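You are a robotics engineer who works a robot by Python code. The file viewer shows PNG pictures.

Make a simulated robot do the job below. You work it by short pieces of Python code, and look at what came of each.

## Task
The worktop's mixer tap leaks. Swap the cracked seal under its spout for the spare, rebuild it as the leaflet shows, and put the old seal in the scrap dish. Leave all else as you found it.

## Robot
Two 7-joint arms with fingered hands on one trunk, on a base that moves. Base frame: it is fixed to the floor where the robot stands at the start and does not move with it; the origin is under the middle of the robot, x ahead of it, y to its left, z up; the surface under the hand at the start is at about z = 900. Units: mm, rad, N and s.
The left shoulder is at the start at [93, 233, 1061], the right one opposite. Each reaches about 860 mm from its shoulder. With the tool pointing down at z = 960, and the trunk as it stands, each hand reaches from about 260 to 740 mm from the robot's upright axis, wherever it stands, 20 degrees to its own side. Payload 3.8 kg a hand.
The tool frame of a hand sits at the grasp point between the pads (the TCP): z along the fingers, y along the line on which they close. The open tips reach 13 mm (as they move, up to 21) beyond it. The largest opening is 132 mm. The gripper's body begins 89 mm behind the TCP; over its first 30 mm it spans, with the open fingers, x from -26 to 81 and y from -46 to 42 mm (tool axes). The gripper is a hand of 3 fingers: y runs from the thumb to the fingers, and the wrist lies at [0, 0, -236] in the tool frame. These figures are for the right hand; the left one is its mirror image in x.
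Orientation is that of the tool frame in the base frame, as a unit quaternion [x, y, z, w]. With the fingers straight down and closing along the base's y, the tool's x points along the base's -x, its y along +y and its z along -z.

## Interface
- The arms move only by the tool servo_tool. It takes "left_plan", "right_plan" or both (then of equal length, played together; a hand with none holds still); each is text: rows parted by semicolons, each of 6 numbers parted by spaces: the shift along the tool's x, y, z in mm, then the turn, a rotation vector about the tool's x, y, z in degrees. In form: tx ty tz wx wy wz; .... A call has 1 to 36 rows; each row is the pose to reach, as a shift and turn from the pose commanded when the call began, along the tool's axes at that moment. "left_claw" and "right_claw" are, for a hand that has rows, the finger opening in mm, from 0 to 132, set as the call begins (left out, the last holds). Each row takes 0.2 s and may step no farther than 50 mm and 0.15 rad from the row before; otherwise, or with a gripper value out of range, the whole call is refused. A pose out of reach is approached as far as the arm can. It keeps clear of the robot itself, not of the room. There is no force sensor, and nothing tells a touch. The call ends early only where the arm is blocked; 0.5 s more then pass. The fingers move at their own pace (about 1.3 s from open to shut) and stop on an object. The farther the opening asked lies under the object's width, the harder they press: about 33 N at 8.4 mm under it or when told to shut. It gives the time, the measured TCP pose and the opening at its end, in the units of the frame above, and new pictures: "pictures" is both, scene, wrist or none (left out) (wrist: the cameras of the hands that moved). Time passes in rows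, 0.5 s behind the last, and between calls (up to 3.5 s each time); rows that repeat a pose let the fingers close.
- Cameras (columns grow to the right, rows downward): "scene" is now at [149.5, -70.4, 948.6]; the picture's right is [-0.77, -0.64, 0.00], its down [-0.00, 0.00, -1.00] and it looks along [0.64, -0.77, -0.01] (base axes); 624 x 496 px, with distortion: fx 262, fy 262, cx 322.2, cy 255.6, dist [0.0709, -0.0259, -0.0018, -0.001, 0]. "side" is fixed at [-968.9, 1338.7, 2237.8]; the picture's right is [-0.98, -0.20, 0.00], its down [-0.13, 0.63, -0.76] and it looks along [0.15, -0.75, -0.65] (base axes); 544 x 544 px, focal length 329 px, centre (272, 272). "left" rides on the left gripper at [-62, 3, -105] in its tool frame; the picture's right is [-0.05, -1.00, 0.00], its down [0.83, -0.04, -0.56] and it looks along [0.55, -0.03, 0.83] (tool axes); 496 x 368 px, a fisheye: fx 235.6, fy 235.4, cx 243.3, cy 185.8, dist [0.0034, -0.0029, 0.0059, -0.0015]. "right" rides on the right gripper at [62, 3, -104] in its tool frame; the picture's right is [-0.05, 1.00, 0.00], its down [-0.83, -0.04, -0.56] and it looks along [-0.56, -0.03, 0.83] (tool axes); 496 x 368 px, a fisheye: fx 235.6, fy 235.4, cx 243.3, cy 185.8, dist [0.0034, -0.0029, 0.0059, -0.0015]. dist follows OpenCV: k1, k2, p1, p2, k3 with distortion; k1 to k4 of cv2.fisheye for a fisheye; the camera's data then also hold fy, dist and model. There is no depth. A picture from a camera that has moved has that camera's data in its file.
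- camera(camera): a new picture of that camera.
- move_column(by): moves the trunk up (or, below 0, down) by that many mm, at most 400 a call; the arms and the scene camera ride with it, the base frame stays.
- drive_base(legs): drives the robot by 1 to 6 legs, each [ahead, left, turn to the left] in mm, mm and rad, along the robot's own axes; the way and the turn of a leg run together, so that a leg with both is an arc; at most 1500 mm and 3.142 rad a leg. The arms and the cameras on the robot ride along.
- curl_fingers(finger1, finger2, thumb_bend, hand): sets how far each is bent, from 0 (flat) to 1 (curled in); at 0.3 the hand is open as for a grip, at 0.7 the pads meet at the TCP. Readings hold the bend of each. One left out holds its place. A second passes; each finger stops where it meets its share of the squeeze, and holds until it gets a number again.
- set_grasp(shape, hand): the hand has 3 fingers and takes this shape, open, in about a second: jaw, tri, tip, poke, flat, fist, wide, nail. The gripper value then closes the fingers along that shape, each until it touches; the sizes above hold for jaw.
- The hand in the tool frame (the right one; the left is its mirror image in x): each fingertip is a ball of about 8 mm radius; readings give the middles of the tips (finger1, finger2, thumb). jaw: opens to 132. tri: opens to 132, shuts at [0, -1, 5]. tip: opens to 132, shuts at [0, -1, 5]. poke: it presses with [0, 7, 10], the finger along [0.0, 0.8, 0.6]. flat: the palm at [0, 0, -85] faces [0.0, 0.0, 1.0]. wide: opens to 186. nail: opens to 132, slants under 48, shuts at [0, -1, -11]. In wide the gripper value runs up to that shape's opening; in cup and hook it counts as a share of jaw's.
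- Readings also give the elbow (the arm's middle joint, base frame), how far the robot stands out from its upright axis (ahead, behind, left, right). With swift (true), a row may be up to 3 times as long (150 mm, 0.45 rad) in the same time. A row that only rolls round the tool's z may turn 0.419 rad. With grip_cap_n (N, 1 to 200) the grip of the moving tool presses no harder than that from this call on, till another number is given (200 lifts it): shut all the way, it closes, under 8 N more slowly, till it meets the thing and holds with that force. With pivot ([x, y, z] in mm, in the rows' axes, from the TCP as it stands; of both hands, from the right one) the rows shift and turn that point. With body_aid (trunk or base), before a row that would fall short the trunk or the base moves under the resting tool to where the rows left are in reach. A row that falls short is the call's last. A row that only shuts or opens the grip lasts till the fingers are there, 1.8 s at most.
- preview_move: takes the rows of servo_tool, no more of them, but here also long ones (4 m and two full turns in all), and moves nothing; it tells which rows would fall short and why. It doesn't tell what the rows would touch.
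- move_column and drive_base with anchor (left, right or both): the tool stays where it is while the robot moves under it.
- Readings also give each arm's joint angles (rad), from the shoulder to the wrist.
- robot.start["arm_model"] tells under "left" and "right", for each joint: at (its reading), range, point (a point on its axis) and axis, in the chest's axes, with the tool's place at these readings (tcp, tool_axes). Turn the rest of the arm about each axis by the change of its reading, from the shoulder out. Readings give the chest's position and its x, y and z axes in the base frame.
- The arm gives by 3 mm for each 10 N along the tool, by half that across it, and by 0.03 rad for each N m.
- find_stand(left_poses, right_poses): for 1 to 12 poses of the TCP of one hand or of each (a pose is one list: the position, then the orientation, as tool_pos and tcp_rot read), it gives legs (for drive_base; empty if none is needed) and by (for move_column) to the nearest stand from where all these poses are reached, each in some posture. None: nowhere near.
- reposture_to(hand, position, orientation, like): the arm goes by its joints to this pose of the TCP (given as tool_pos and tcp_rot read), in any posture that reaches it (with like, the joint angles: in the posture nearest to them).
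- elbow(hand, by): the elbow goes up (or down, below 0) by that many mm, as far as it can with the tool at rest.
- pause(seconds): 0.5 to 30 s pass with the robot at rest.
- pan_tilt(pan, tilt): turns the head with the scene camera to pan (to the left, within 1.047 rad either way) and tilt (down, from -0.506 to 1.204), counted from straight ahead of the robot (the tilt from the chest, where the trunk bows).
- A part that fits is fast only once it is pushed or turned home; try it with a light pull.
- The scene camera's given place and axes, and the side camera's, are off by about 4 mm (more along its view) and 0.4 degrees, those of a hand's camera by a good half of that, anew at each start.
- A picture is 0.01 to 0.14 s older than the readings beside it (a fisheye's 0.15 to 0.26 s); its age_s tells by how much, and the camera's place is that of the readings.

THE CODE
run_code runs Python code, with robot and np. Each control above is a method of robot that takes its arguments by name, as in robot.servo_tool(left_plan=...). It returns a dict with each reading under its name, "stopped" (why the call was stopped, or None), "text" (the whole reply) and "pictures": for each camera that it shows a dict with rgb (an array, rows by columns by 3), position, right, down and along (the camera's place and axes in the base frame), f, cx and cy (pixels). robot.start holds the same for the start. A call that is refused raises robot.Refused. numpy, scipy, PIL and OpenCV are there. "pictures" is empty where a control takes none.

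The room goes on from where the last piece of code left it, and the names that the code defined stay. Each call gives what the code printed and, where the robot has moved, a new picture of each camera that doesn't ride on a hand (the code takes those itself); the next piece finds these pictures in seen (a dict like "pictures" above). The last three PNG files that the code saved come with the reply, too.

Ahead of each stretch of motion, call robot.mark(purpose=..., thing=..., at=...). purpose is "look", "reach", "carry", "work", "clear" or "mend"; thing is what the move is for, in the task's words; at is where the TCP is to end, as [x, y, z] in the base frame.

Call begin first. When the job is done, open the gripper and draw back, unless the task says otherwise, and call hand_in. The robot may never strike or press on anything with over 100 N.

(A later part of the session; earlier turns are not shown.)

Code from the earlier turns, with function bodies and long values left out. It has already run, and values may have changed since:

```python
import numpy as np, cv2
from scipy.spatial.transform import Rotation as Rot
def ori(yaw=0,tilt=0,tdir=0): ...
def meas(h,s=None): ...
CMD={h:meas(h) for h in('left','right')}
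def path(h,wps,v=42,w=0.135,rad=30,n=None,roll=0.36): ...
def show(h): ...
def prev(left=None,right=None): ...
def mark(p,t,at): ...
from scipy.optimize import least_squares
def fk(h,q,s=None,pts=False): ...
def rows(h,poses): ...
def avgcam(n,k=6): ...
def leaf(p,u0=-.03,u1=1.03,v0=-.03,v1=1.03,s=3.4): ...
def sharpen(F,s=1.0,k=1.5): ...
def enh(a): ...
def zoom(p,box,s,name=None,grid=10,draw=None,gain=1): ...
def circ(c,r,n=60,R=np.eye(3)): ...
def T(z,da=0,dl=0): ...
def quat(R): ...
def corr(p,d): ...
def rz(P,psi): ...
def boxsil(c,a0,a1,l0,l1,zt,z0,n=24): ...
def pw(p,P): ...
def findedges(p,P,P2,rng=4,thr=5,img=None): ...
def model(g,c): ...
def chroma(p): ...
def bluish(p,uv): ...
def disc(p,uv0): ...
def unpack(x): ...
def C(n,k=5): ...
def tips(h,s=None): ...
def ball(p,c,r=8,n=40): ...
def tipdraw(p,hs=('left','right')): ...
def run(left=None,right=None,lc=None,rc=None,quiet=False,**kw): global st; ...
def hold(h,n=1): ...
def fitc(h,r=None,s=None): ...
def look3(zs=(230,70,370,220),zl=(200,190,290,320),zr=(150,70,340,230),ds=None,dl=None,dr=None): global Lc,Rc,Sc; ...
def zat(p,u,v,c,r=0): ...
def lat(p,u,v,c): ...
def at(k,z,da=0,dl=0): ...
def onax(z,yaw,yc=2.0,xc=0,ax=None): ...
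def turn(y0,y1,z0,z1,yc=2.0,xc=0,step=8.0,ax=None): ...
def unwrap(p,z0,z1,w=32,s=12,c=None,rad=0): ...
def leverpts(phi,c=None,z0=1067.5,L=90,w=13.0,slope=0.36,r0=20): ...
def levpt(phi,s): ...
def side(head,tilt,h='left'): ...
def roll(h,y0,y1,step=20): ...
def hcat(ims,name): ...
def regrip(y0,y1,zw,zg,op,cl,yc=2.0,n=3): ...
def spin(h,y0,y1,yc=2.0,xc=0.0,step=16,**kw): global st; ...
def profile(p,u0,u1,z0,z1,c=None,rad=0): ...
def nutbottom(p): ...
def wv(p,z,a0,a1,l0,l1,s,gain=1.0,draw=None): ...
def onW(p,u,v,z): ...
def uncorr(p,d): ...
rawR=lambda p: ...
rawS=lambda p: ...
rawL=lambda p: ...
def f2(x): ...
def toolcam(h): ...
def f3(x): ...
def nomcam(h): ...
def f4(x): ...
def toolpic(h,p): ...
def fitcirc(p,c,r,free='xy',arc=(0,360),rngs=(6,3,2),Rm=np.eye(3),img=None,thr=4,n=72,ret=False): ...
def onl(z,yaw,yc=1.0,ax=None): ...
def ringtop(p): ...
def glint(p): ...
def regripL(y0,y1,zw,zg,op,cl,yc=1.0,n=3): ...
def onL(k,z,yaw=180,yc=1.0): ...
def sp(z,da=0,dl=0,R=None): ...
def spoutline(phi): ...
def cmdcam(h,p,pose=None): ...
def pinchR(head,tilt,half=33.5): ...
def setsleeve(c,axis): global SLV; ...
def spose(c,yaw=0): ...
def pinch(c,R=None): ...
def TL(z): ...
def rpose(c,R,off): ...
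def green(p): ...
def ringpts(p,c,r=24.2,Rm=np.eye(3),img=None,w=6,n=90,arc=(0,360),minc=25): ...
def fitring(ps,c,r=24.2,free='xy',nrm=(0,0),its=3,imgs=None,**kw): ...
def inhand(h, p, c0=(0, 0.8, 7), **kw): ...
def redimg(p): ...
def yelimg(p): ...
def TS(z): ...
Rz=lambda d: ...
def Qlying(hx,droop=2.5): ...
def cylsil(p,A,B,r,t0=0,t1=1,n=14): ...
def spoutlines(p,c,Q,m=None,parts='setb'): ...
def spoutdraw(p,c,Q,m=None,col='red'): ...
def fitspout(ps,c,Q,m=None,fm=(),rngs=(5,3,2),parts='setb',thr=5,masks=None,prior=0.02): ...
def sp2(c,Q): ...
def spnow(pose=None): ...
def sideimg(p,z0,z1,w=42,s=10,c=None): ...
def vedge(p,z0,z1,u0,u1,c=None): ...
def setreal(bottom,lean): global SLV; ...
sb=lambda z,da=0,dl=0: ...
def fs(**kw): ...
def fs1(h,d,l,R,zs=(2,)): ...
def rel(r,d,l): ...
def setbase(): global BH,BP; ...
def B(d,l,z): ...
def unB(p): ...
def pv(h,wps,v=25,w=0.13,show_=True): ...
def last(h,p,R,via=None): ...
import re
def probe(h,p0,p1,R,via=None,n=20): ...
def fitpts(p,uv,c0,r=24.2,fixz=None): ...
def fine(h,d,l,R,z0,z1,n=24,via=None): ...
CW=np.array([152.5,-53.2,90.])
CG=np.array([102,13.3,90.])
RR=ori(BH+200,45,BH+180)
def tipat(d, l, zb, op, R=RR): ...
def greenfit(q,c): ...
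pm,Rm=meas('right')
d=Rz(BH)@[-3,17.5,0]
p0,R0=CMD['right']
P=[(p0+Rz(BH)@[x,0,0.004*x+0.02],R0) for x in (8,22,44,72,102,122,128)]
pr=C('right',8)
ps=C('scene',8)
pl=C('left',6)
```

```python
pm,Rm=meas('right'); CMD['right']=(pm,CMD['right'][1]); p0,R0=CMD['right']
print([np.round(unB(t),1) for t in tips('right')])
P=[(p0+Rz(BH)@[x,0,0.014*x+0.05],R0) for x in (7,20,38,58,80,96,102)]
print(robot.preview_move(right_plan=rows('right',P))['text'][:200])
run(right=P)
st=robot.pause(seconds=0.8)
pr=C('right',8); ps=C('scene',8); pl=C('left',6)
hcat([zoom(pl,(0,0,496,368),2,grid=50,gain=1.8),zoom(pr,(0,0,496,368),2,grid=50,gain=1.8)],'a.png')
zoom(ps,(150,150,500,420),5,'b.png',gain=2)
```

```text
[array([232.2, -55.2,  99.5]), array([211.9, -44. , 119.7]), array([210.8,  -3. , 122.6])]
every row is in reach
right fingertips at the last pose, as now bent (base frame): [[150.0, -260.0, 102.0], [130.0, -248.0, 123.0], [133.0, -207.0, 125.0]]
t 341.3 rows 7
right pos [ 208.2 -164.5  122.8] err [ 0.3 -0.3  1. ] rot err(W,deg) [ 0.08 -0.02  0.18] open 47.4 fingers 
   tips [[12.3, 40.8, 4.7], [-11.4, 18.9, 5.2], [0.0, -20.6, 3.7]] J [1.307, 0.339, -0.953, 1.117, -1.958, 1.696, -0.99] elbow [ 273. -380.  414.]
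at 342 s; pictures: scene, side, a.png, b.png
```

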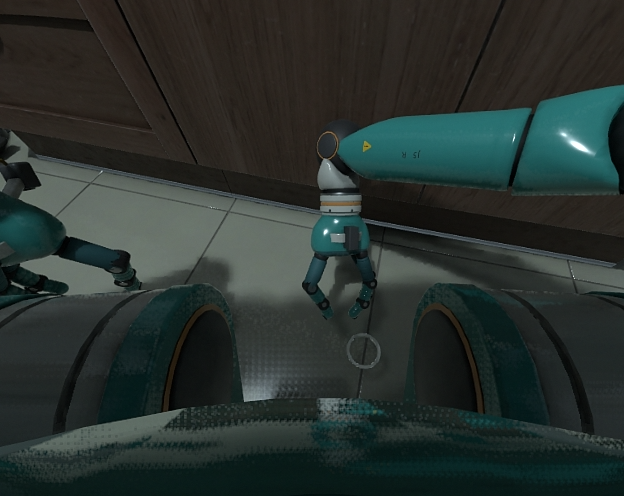

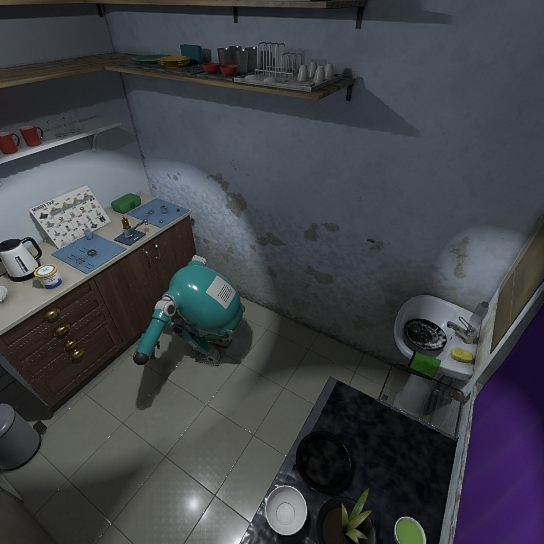

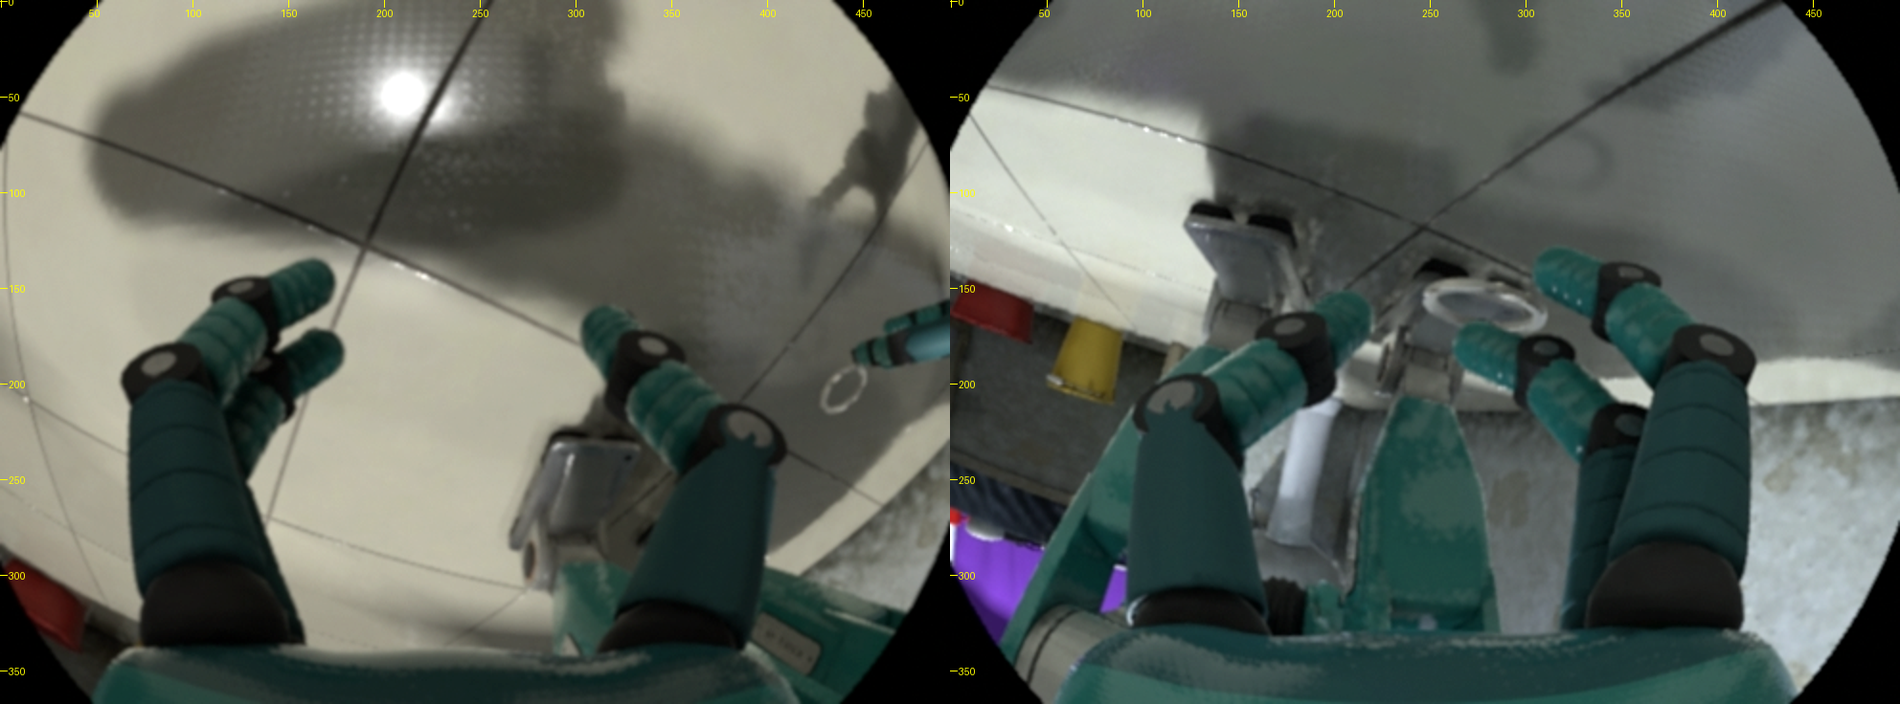

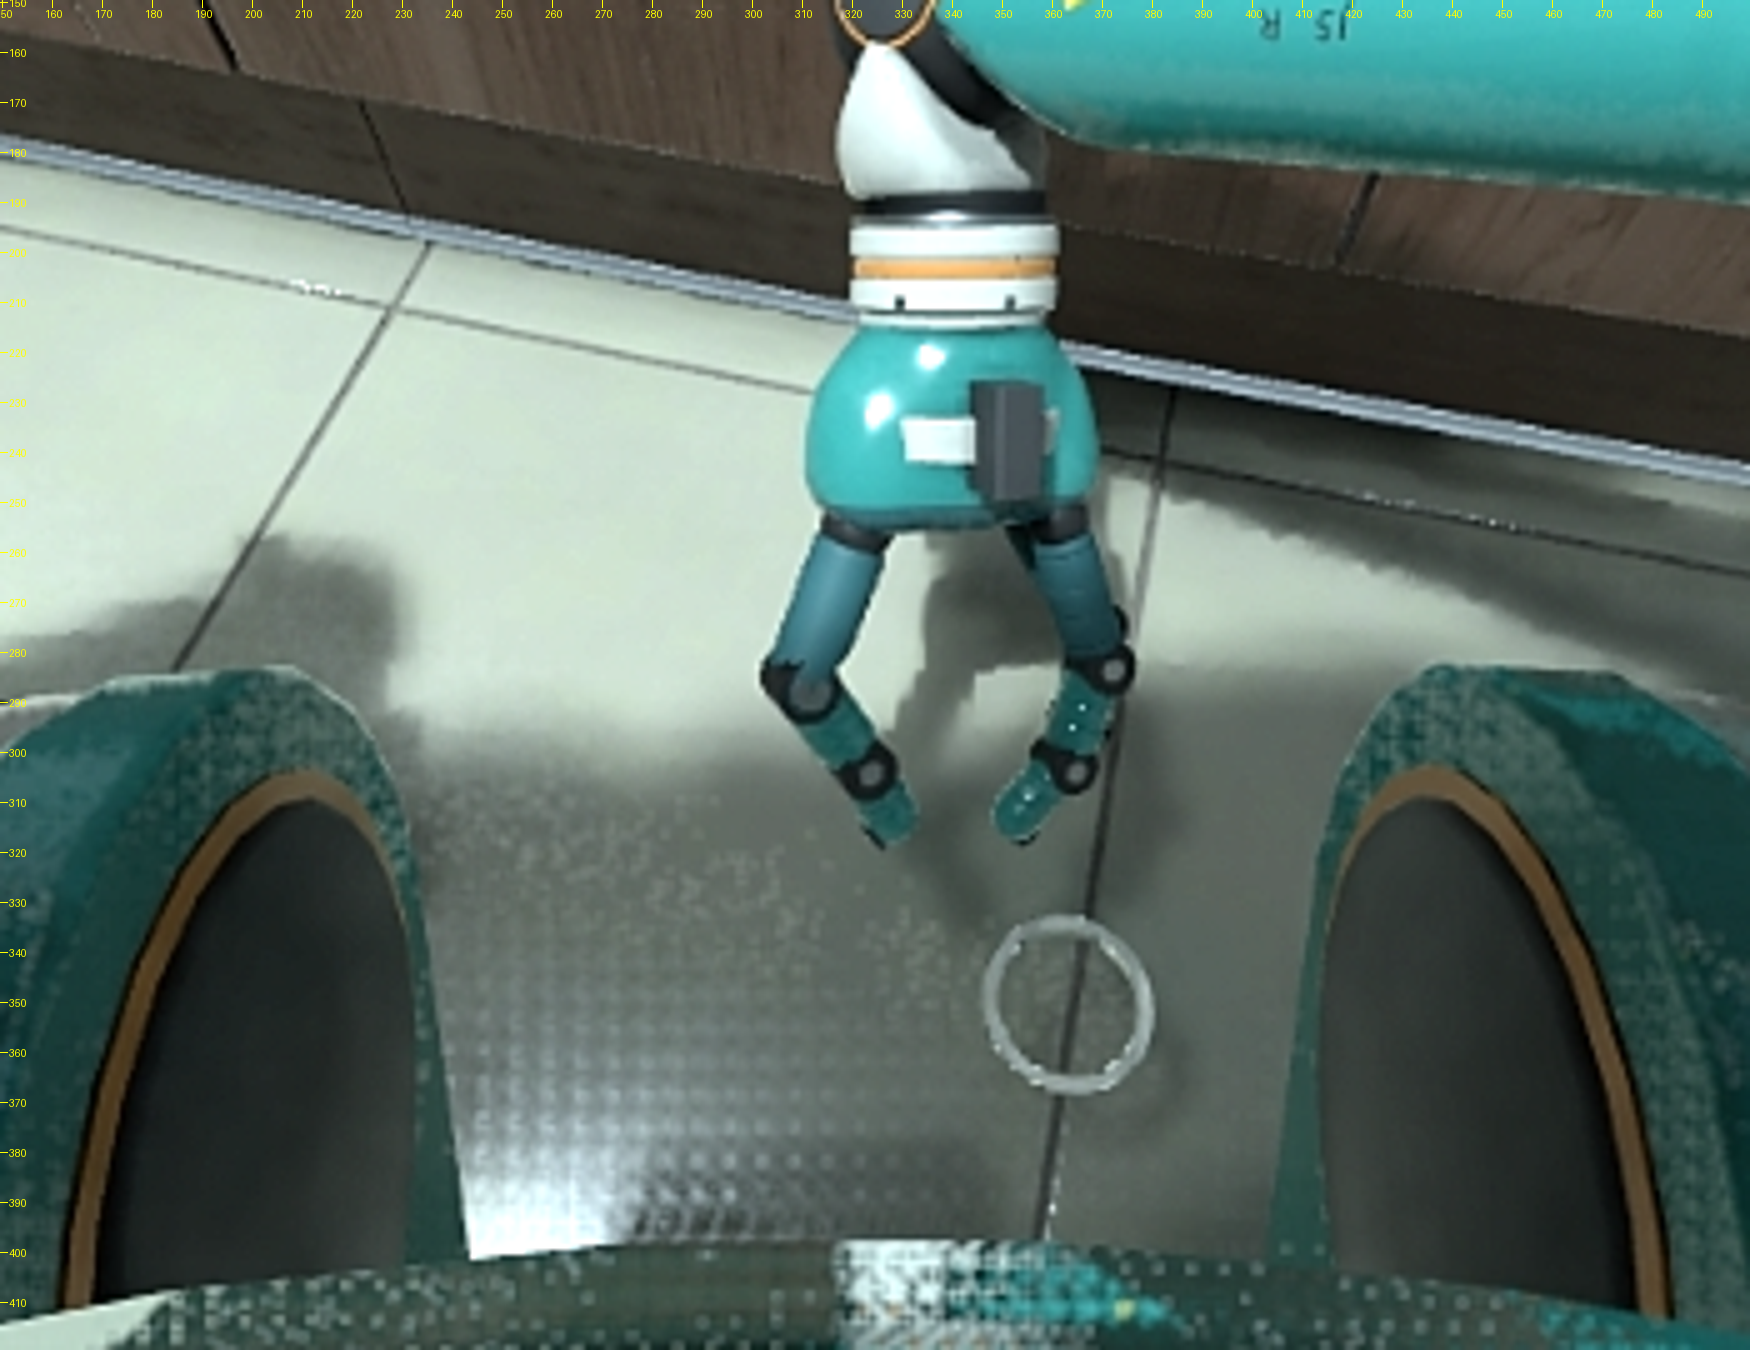

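```python
def gray(p,k=3): return p['rgb'].astype(np.float32).mean(2)*k
c=onW(ps,363,350,90); print(unB(c))
r=fitring(ps,c,free='xy',imgs=[gray(ps)],w=8,minc=15); print(unB([r[0]['x'],r[0]['y'],r[0]['z']]),r[1:])
r=fitring(pr,c,free='xyz',imgs=[gray(pr)],w=8,minc=15); cw=np.array([r[0]['x'],r[0]['y'],r[0]['z']]); print(unB(cw),r[1:],np.hypot(*unB(cw)[:2]))
zoom(pr,(220,120,340,200),12,'a.png',gain=1.8,draw=[(circ(cw,24.2),'red')])
print('wrist',fk('right',np.array(st['right_joint angles']),pts=True)[2][5],'cabinet foot',onW(ps,235,197,0),onW(ps,384,227,0))
```

```text
[264.96  -62.675  90.   ]
[265.222 -62.701  90.   ] ([90], 0.14)
[260.021 -62.352  91.73 ] ([75], 0.31) 267.39212837755287
wrist [ 369.331 -121.979  289.837] cabinet foot [495.777 180.41    0.   ] [ 494.399 -224.369    0.   ]
at 342 s; pictures: a.png
```

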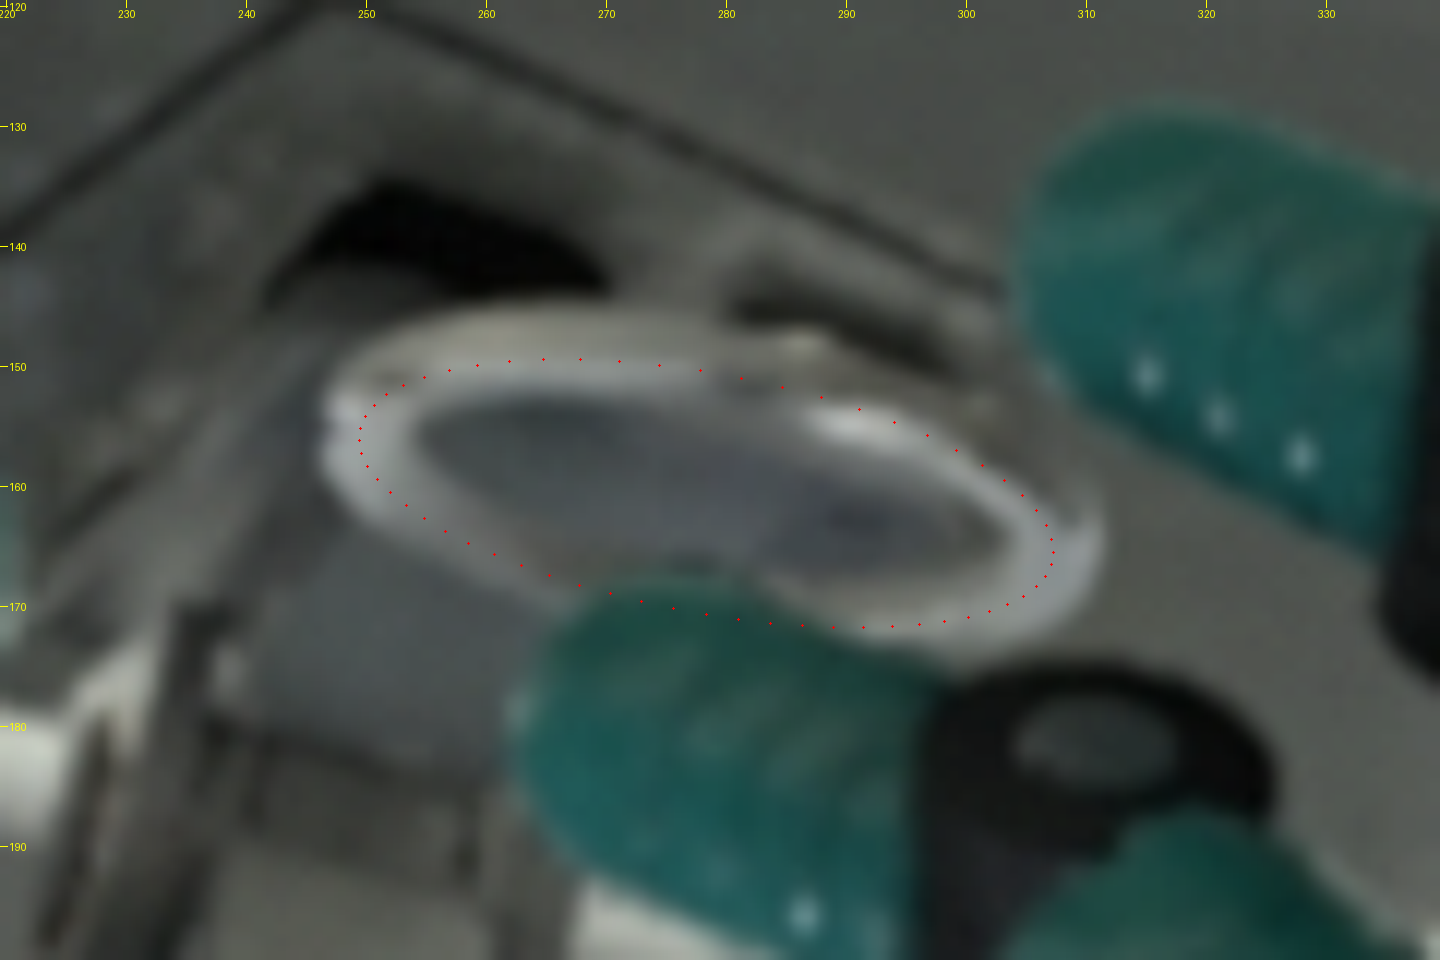

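```python
F1=np.array([12,40.5,4.8])
def f1at(r,ang,z,R=RR): return (B(r*np.cos(np.radians(ang)),r*np.sin(np.radians(ang)),z)-R@F1,R)
ang=-13.0
P=[f1at(r,ang,z) for r,z in[(330,108),(305,113),(286,110),(281,105),(283,102.5),(288,101),(295,97.5),(304,91),(316,84),(326,82)]]
t=robot.preview_move(right_plan=rows('right',P))['text']; print(t[:250])
if t.startswith('every'):
    run(right=P)
    st=robot.pause(seconds=0.8)
    pr=C('right',8); ps=C('scene',8); pl=C('left',6)
    hcat([zoom(pl,(0,0,496,368),2,grid=50,gain=1.8),zoom(pr,(0,0,496,368),2,grid=50,gain=1.8)],'a.png')
    zoom(ps,(150,150,500,420),5,'b.png',gain=2)
```

```text
every row is in reach
right fingertips at the last pose, as now bent (base frame): [[131.0, -277.0, 83.0], [111.0, -263.0, 104.0], [114.0, -222.0, 106.0]]
t 344.4 rows 10
right pos [ 196.3 -185.8  104.7] err [ 0.8 -0.8  1.5] rot err(W,deg) [0.17 0.08 0.15] open 47.5 fingers 
   tips [[12.3, 40.8, 4.7], [-11.4, 18.9, 5.2], [0.0, -20.6, 3.7]] J [1.262, 0.36, -0.967, 1.119, -1.976, 1.658, -1.019] elbow [ 265. -390.  408.]
at 345 s; pictures: scene, side, a.png, b.png
```

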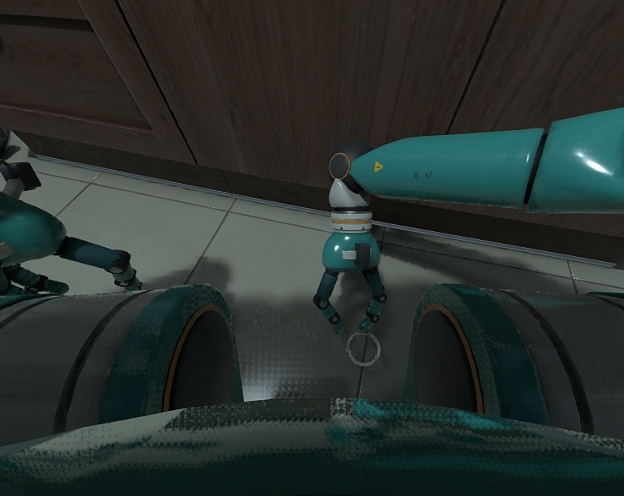

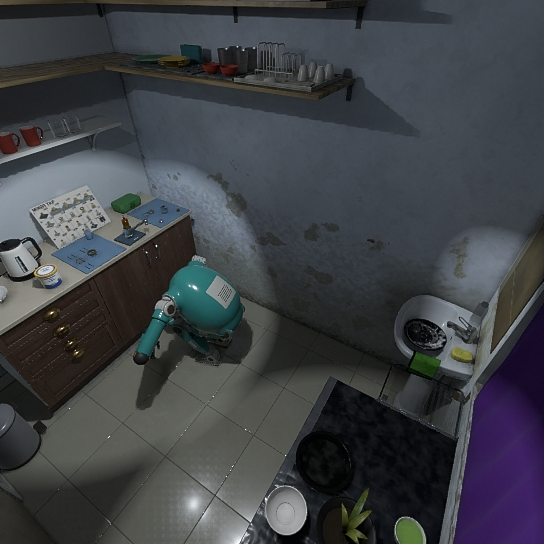

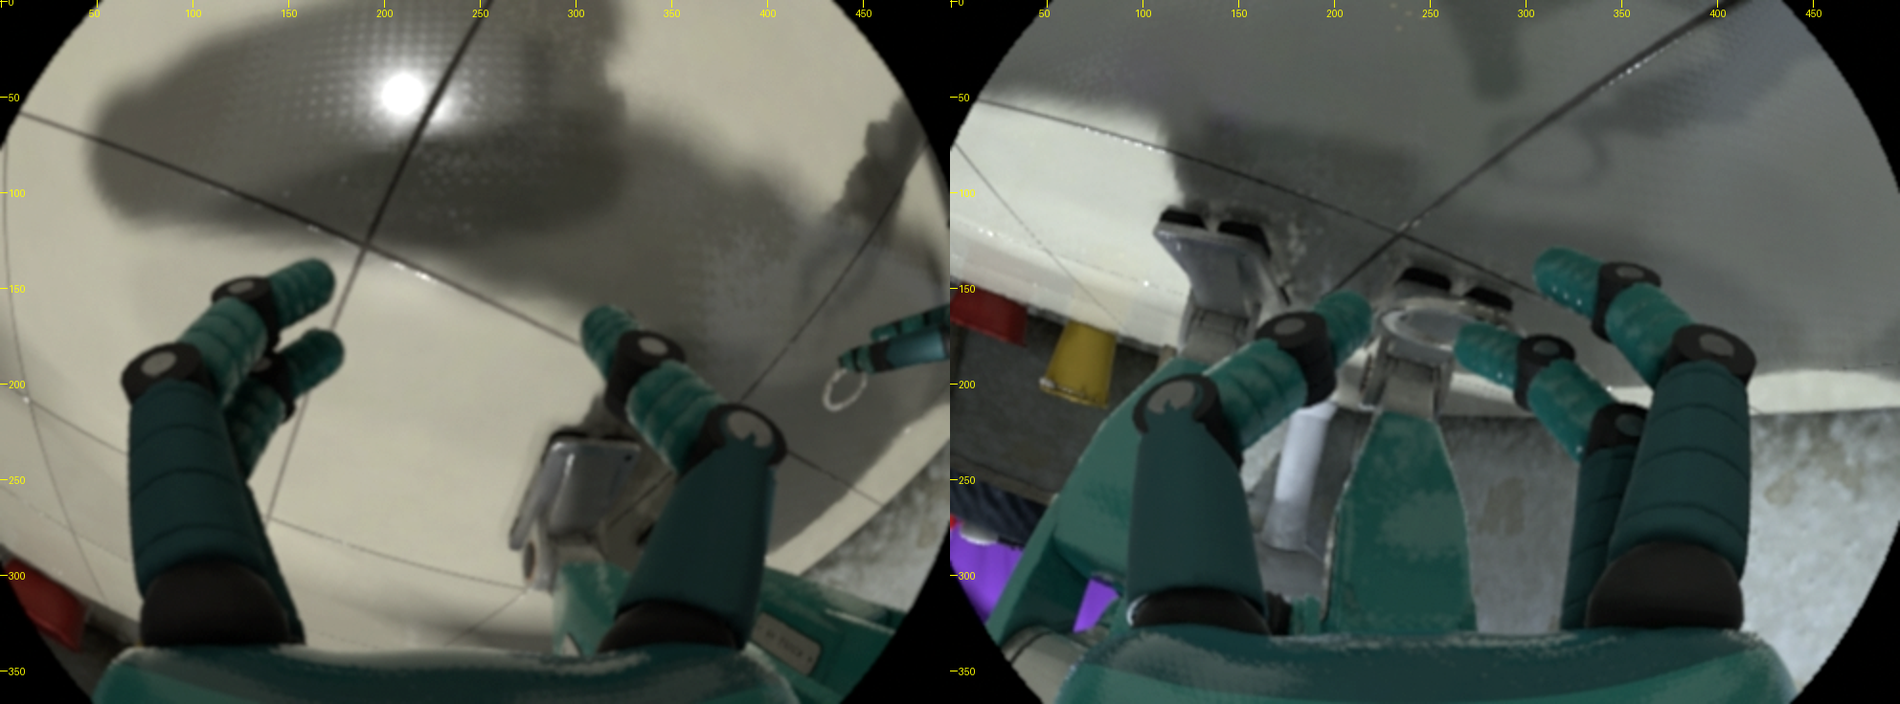

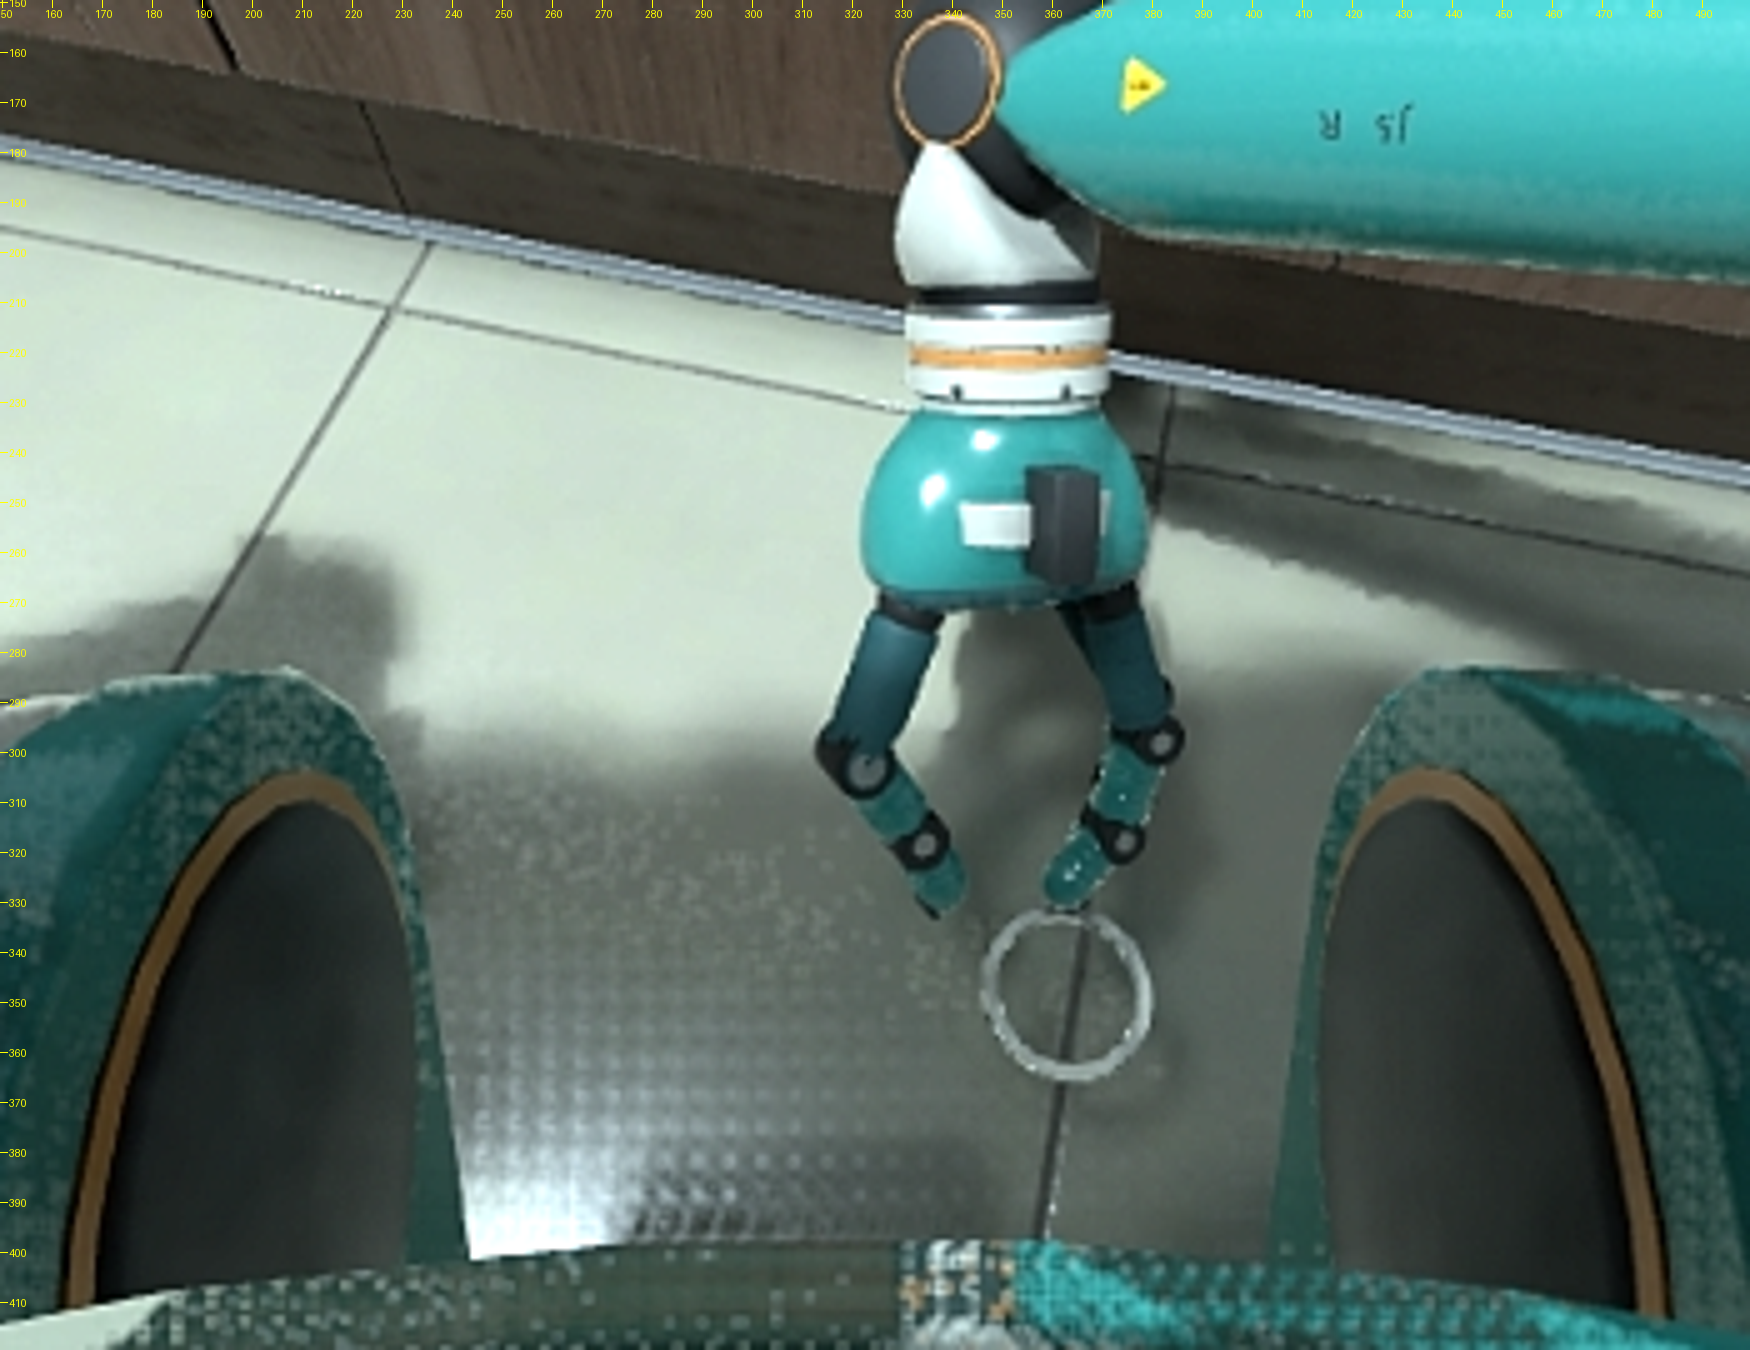

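```python
def pinchRR(h,head,tilt,half):
    a=np.arctan2(12,2*half)
    return ori(head if h=='right' else head+180,tilt,head)@Rot.from_euler('z',a if h=='right' else -a).as_matrix()
def pol(r,ang,z): return B(r*np.cos(np.radians(ang)),r*np.sin(np.radians(ang)),z)
def pinp(h,c,R): return (np.array(c,float)-R@[6 if h=='right' else -6,-0.3,4.5],R)
angW=-13.2; RPW=pinchRR('right',BH+180+angW,45,29.5)
print(np.round(RPW@np.array([[12,29.5,5],[0,-30,4],[-12,29.5,5]]).T,1).T)
pR=path('right',[pinp('right',pol(318,angW,104),RPW),(*pinp('right',pol(301,angW,98),RPW),8)],v=14,rad=6); pR+=[pR[-1]]
print(np.round([unB(p) for p,R in pR])); prev(right=pR)
print([int((p+R@[0,0,-236])[0]) for p,R in pR])
```

```text
[[  1.4 -31.3  -7.7]
 [  0.6  29.4  -7.1]
 [-15.3 -26.9   8.9]]
[[304. -42. 104.]
 [305. -48. 105.]
 [306. -53. 107.]
 [307. -59. 108.]
 [308. -64. 110.]
 [308. -69. 111.]
 [302. -70. 109.]
 [295. -68. 107.]
 [292. -68. 105.]
 [292. -68. 105.]]
10 rows: every row is in reach
right fingertips at the last pose, as now bent (base frame): [[92.0, -309.0, 100.0], [87.0, -279.0, 114.0], [113.0, -250.0, 101.0]]
[359, 363, 367, 371, 373, 374, 369, 362, 358, 358]
at 345 s; pictures: scene, side
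```

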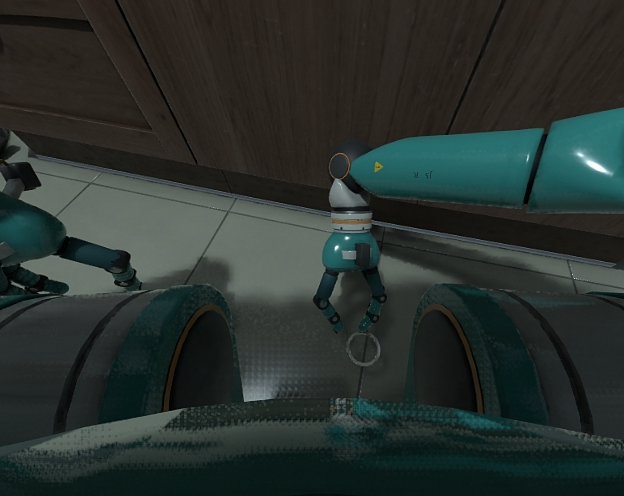

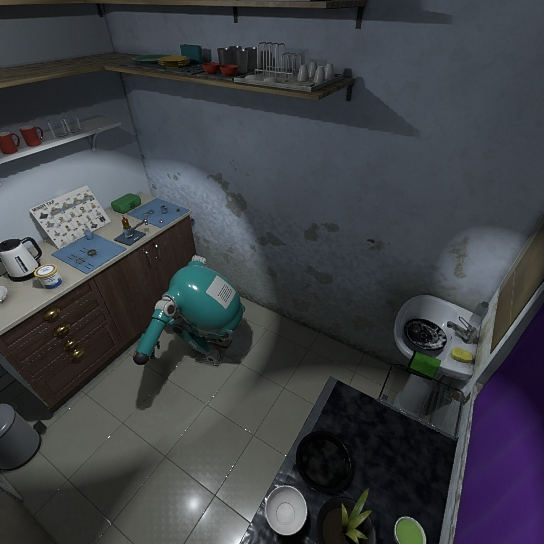

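```python
run(right=pR,rc=60)
pr=C('right',10); q=cmdcam('right',pr); ps=C('scene',8)
c=pol(273,angW,90)
for p_ in(q,pr):
    r=fitring(p_,c,free='xyz',imgs=[gray(p_)],w=7,minc=12,its=4); cw=np.array([r[0]['x'],r[0]['y'],r[0]['z']]); u=unB(cw); print(np.round(u,1),r[1:],round(np.hypot(*u[:2]),1),round(np.degrees(np.arctan2(u[1],u[0])),1))
print([np.round(unB(t),1) for t in tips('right')])
zoom(pr,(160,90,340,210),10,'a.png',gain=1.8,draw=[(circ(cw,24.2),'red')])
```

```text
t 347.3 rows 10
right pos [ 192.9 -214.8  105.2] err [ 0.9  0.4 -0.2] rot err(W,deg) [ 0.37 -0.21  0.13] open 59.4 jaw 
   tips [[12.4, 37.2, 5.3], [-12.0, 38.1, 5.0], [-0.2, -38.8, 3.7]] J [1.084, 0.476, -0.798, 1.316, -1.997, 1.623, -0.353] elbow [ 237. -455.  395.]
[256.7 -57.   90. ] ([90], 0.41) 263.0 -12.5
[257.9 -58.   90.6] ([90], 0.33) 264.3 -12.7
[array([ 284.1, -105.2,   97.9]), array([268.5, -97.6, 115.1]), array([304.5, -30.9,  97.5])]
at 347 s; pictures: scene, side, a.png
```

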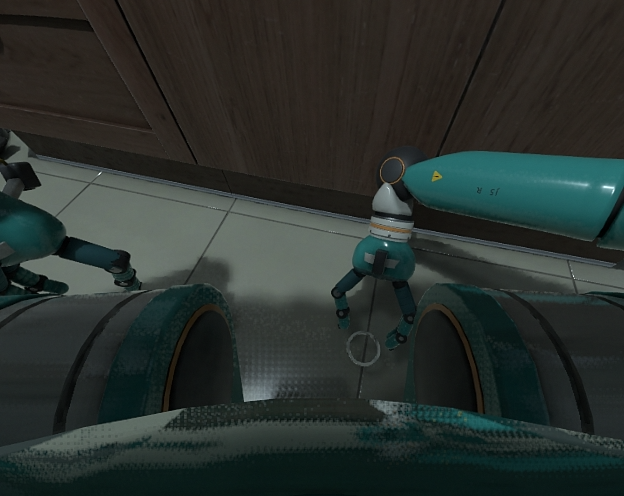

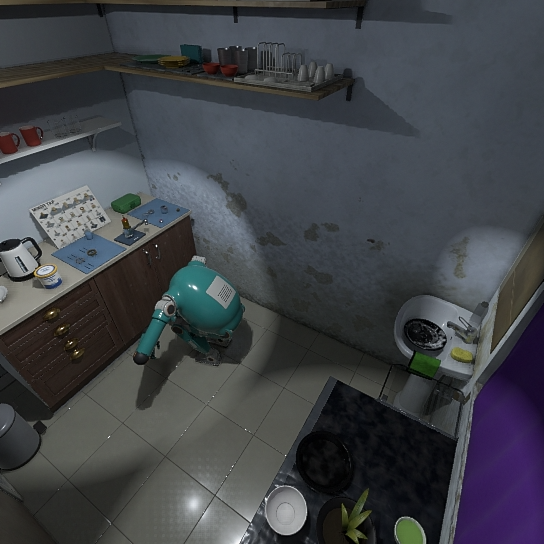

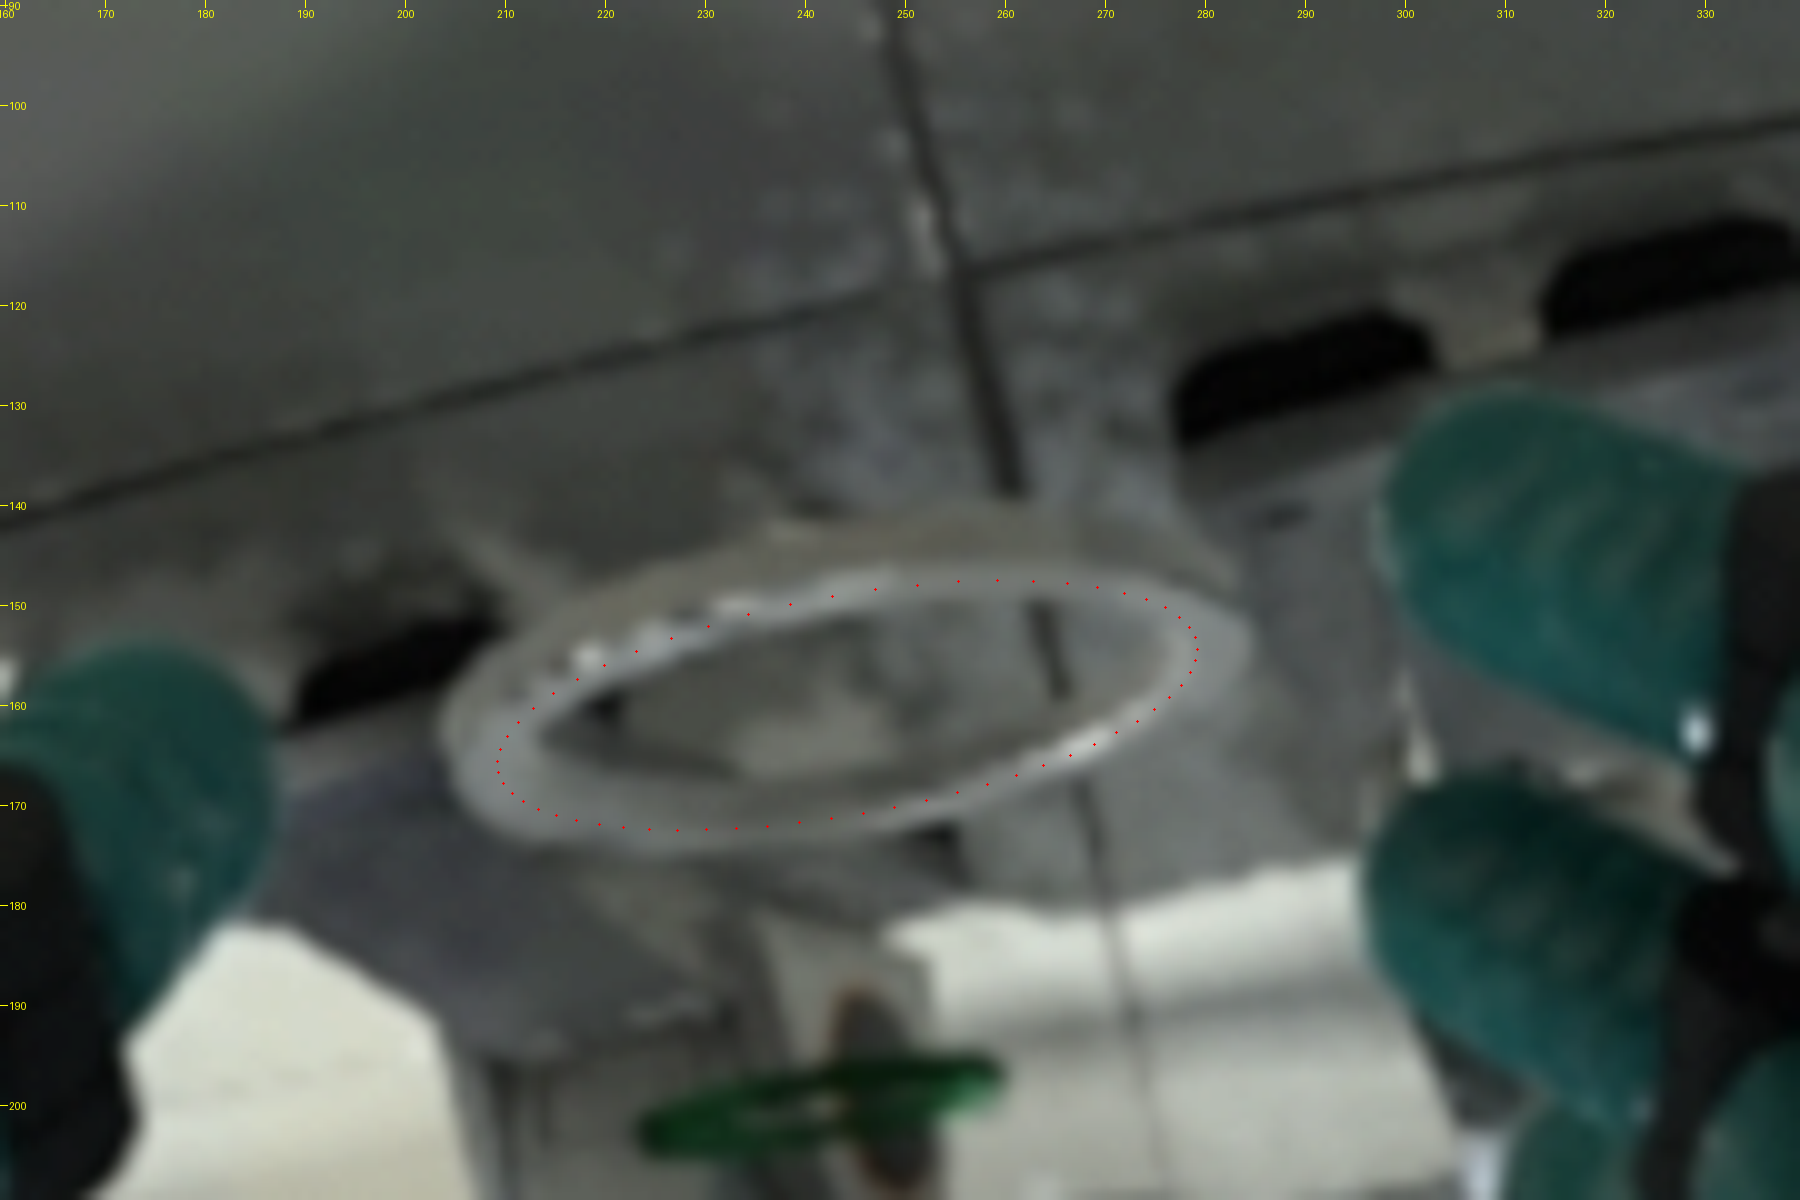

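```python
from scipy.spatial import ConvexHull
def outline(p,c,Rm=np.eye(3),ro=26.4,h=4.3):
    P=np.vstack([circ(np.array(c)+Rm@[0,0,s*h/2],ro-0.35,240,Rm) for s in(1,-1)]+[circ(c,ro,240,Rm)]); uv=pw(p,P); return uv[ConvexHull(uv).vertices]
def segdist(uv,H):
    A=H; Bq=np.roll(H,-1,0); d=Bq-A; n=np.stack([d[:,1],-d[:,0]],1)/np.linalg.norm(d,axis=1)[:,None]
    return (((uv[:,None]-A[None])*n[None]).sum(-1)).max(1)
def fitout(p,uv,c0,tilt=False):
    uv=np.array(uv,float); RM=lambda v:Rot.from_rotvec(np.radians([v[3],v[4],0])).as_matrix() if tilt else np.eye(3)
    s=least_squares(lambda v:segdist(uv,outline(p,np.array(c0)+v[:3],RM(v))),np.zeros(5 if tilt else 3)+1e-2,diff_step=None,x_scale=1.0,jac='3-point')
    return np.array(c0)+s.x[:3],RM(s.x),np.round(s.fun,2)
UV=[(260,139.6),(235,142.8),(215,150.3),(279,143.6),(228,174.4),(255,171),(274,164),(204,162.5),(284.5,153.5),(208,170.5)]
for p_ in(q,pr):
    cw,_,e=fitout(p_,UV,pol(271,-13,91)); u=unB(cw); print(np.round(u,1),round(np.hypot(*u[:2]),1),round(np.degrees(np.arctan2(u[1],u[0])),1),e)
cwq=fitout(q,UV,pol(271,-13,91))[0]
zoom(q,(180,120,310,190),13,'a.png',gain=1.8,draw=[(circ(cwq+[0,0,z],r),'red') for z,r in((2.2,26.2),(-2.2,26.2),(2.2,21.9))])
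for z in(90,92,94):
    P=[pinp('right',pol(r,angW,z),RPW) for r in np.arange(299,275,-1.0)]
    t=robot.preview_move(right_plan=rows('right',P))['text']; m=re.search(r'\(row (\d+): ([^;]*); short by ([\d.]+) mm',t); print(z,299-(int(m.group(1))-1)+float(m.group(3)),m.group(2))
```

```text
[262.5 -59.5  90.5] 269.2 -12.8 [-0.    0.09  0.01 -0.58 -0.2   0.32  0.12  0.56  0.34 -0.73]
[263.8 -60.4  91.2] 270.6 -12.9 [ 0.07 -0.03 -0.23 -0.39 -0.12  0.18 -0.14  0.53  0.34 -0.53]
90 289.0 the arm would meet the robot's body
92 289.0 the arm would meet the robot's body
94 289.0 the arm would meet the robot's body
at 347 s; pictures: scene, side, a.png
```

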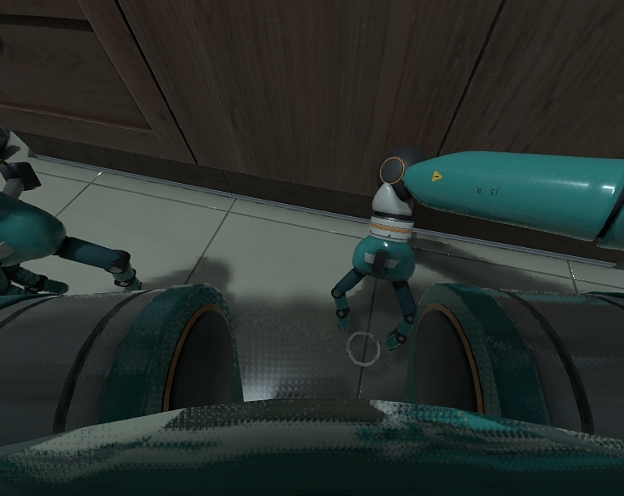

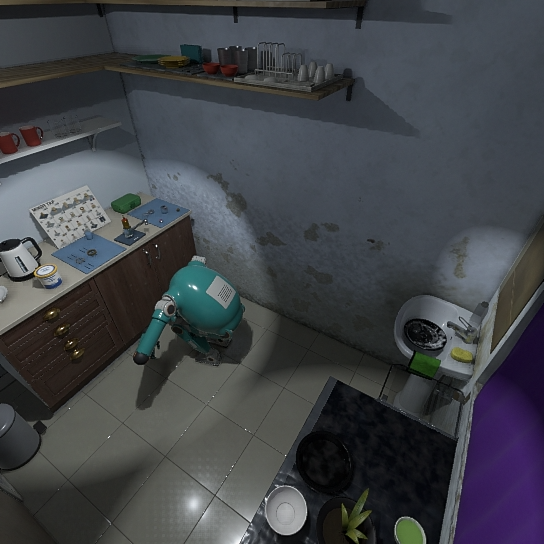

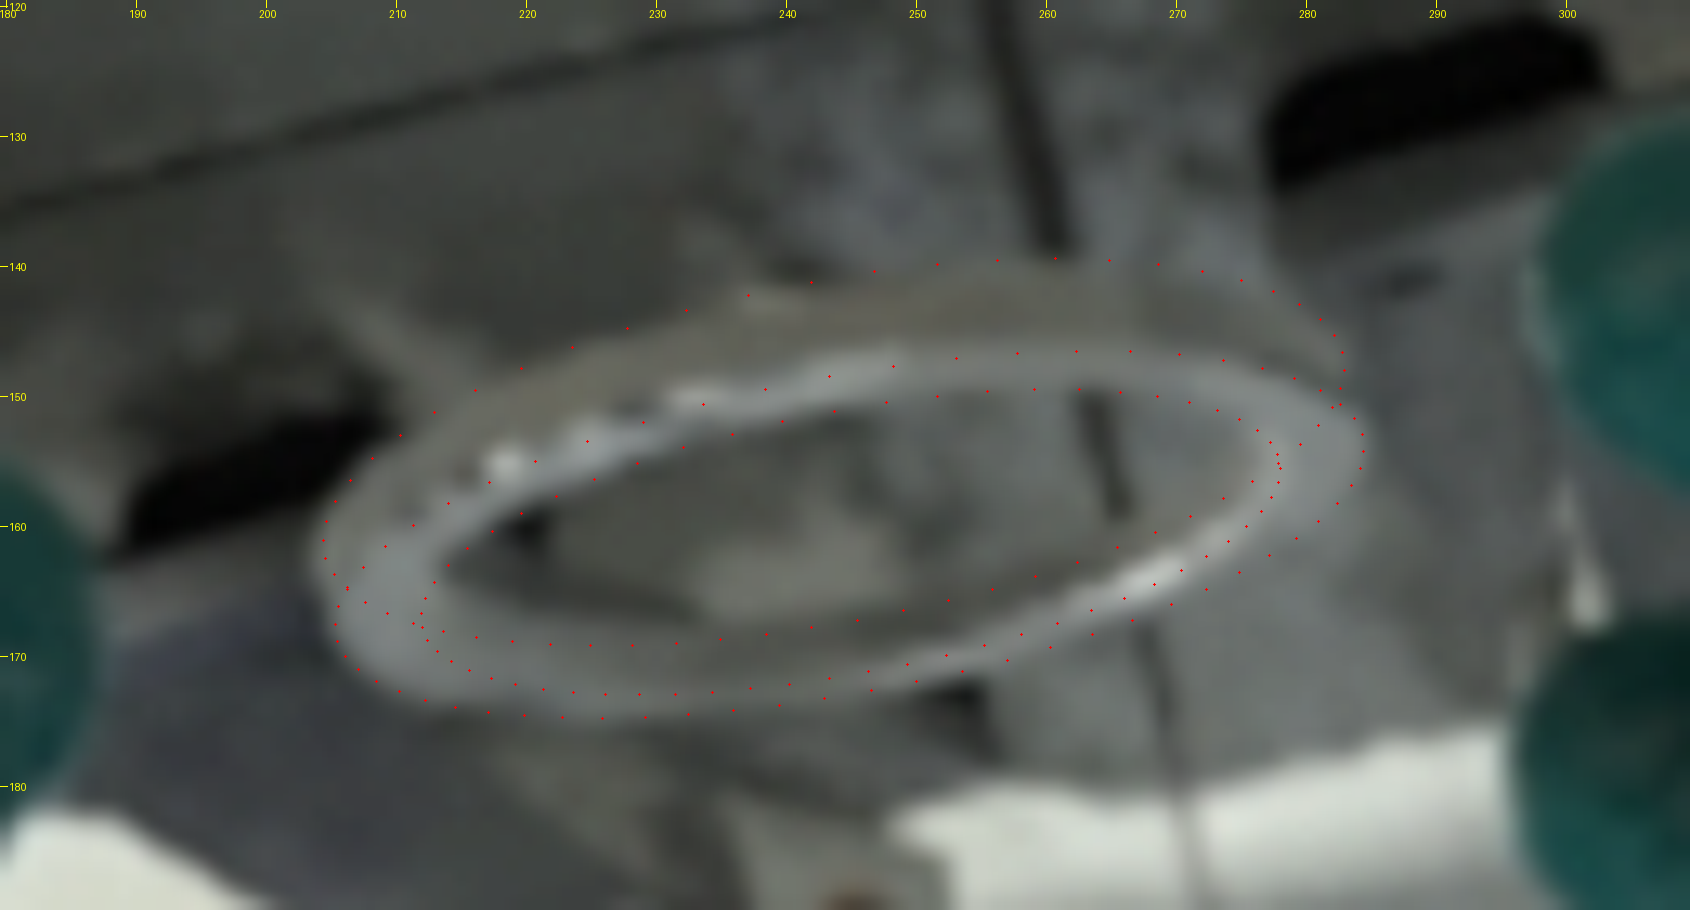

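```python
angW=-12.8; RPW=pinchRR('right',BH+180+angW,45,24.4)
P=[pinp('right',pol(r,angW,z),RPW) for r,z in[(298,95),(294,92),(291,90.7),(289.6,90.5),(289.6,90.5)]]
t=robot.preview_move(right_plan=rows('right',P))['text']; print(t[:200])
run(right=P)
pr=C('right',6); a1=zoom(pr,(160,100,340,210),5,gain=1.8); print([np.round(unB(t),1) for t in tips('right')])
run(right=hold('right',6),rc=28,grip_cap_n=5)
pr=C('right',6); a2=zoom(pr,(160,100,340,210),5,gain=1.8); print([np.round(unB(t),1) for t in tips('right')])
hcat([a1,a2],'a.png')
```

```text
every row is in reach
right fingertips at the last pose, as now bent (base frame): [[82.0, -300.0, 93.0], [68.0, -290.0, 109.0], [112.0, -228.0, 89.0]]
t 348.4 rows 5
right pos [ 183.2 -212.3   98.4] err [2.7 0.8 0.5] rot err(W,deg) [ 0.44 -0.03  0.33] open 59.4 jaw 
   tips [[12.4, 37.2, 5.3], [-12.0, 38.1, 5.0], [-0.2, -38.8, 3.7]] J [1.075, 0.457, -0.812, 1.3, -2.012, 1.609, -0.321] elbow [ 232. -450.  394.]
[array([ 274.6, -100.5,   92.1]), array([259.3, -92.2, 109.3]), array([296.4, -26.6,  89.7])]
t 350.3 rows 6
right pos [ 183.2 -212.6   98.3] err [2.6 0.6 0.4] rot err(W,deg) [ 0.44 -0.03  0.33] open 27.7 jaw 
   tips [[12.1, 22.0, 6.0], [-12.2, 21.7, 4.9], [-0.5, -22.8, 3.3]] J [1.075, 0.457, -0.812, 1.3, -2.012, 1.609, -0.321] elbow [ 232. -450.  394.]
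[array([279.5, -86.6,  89.3]), array([265.3, -77.3, 106.7]), array([290.4, -41.4,  92.6])]
at 350 s; pictures: scene, side, a.png
```

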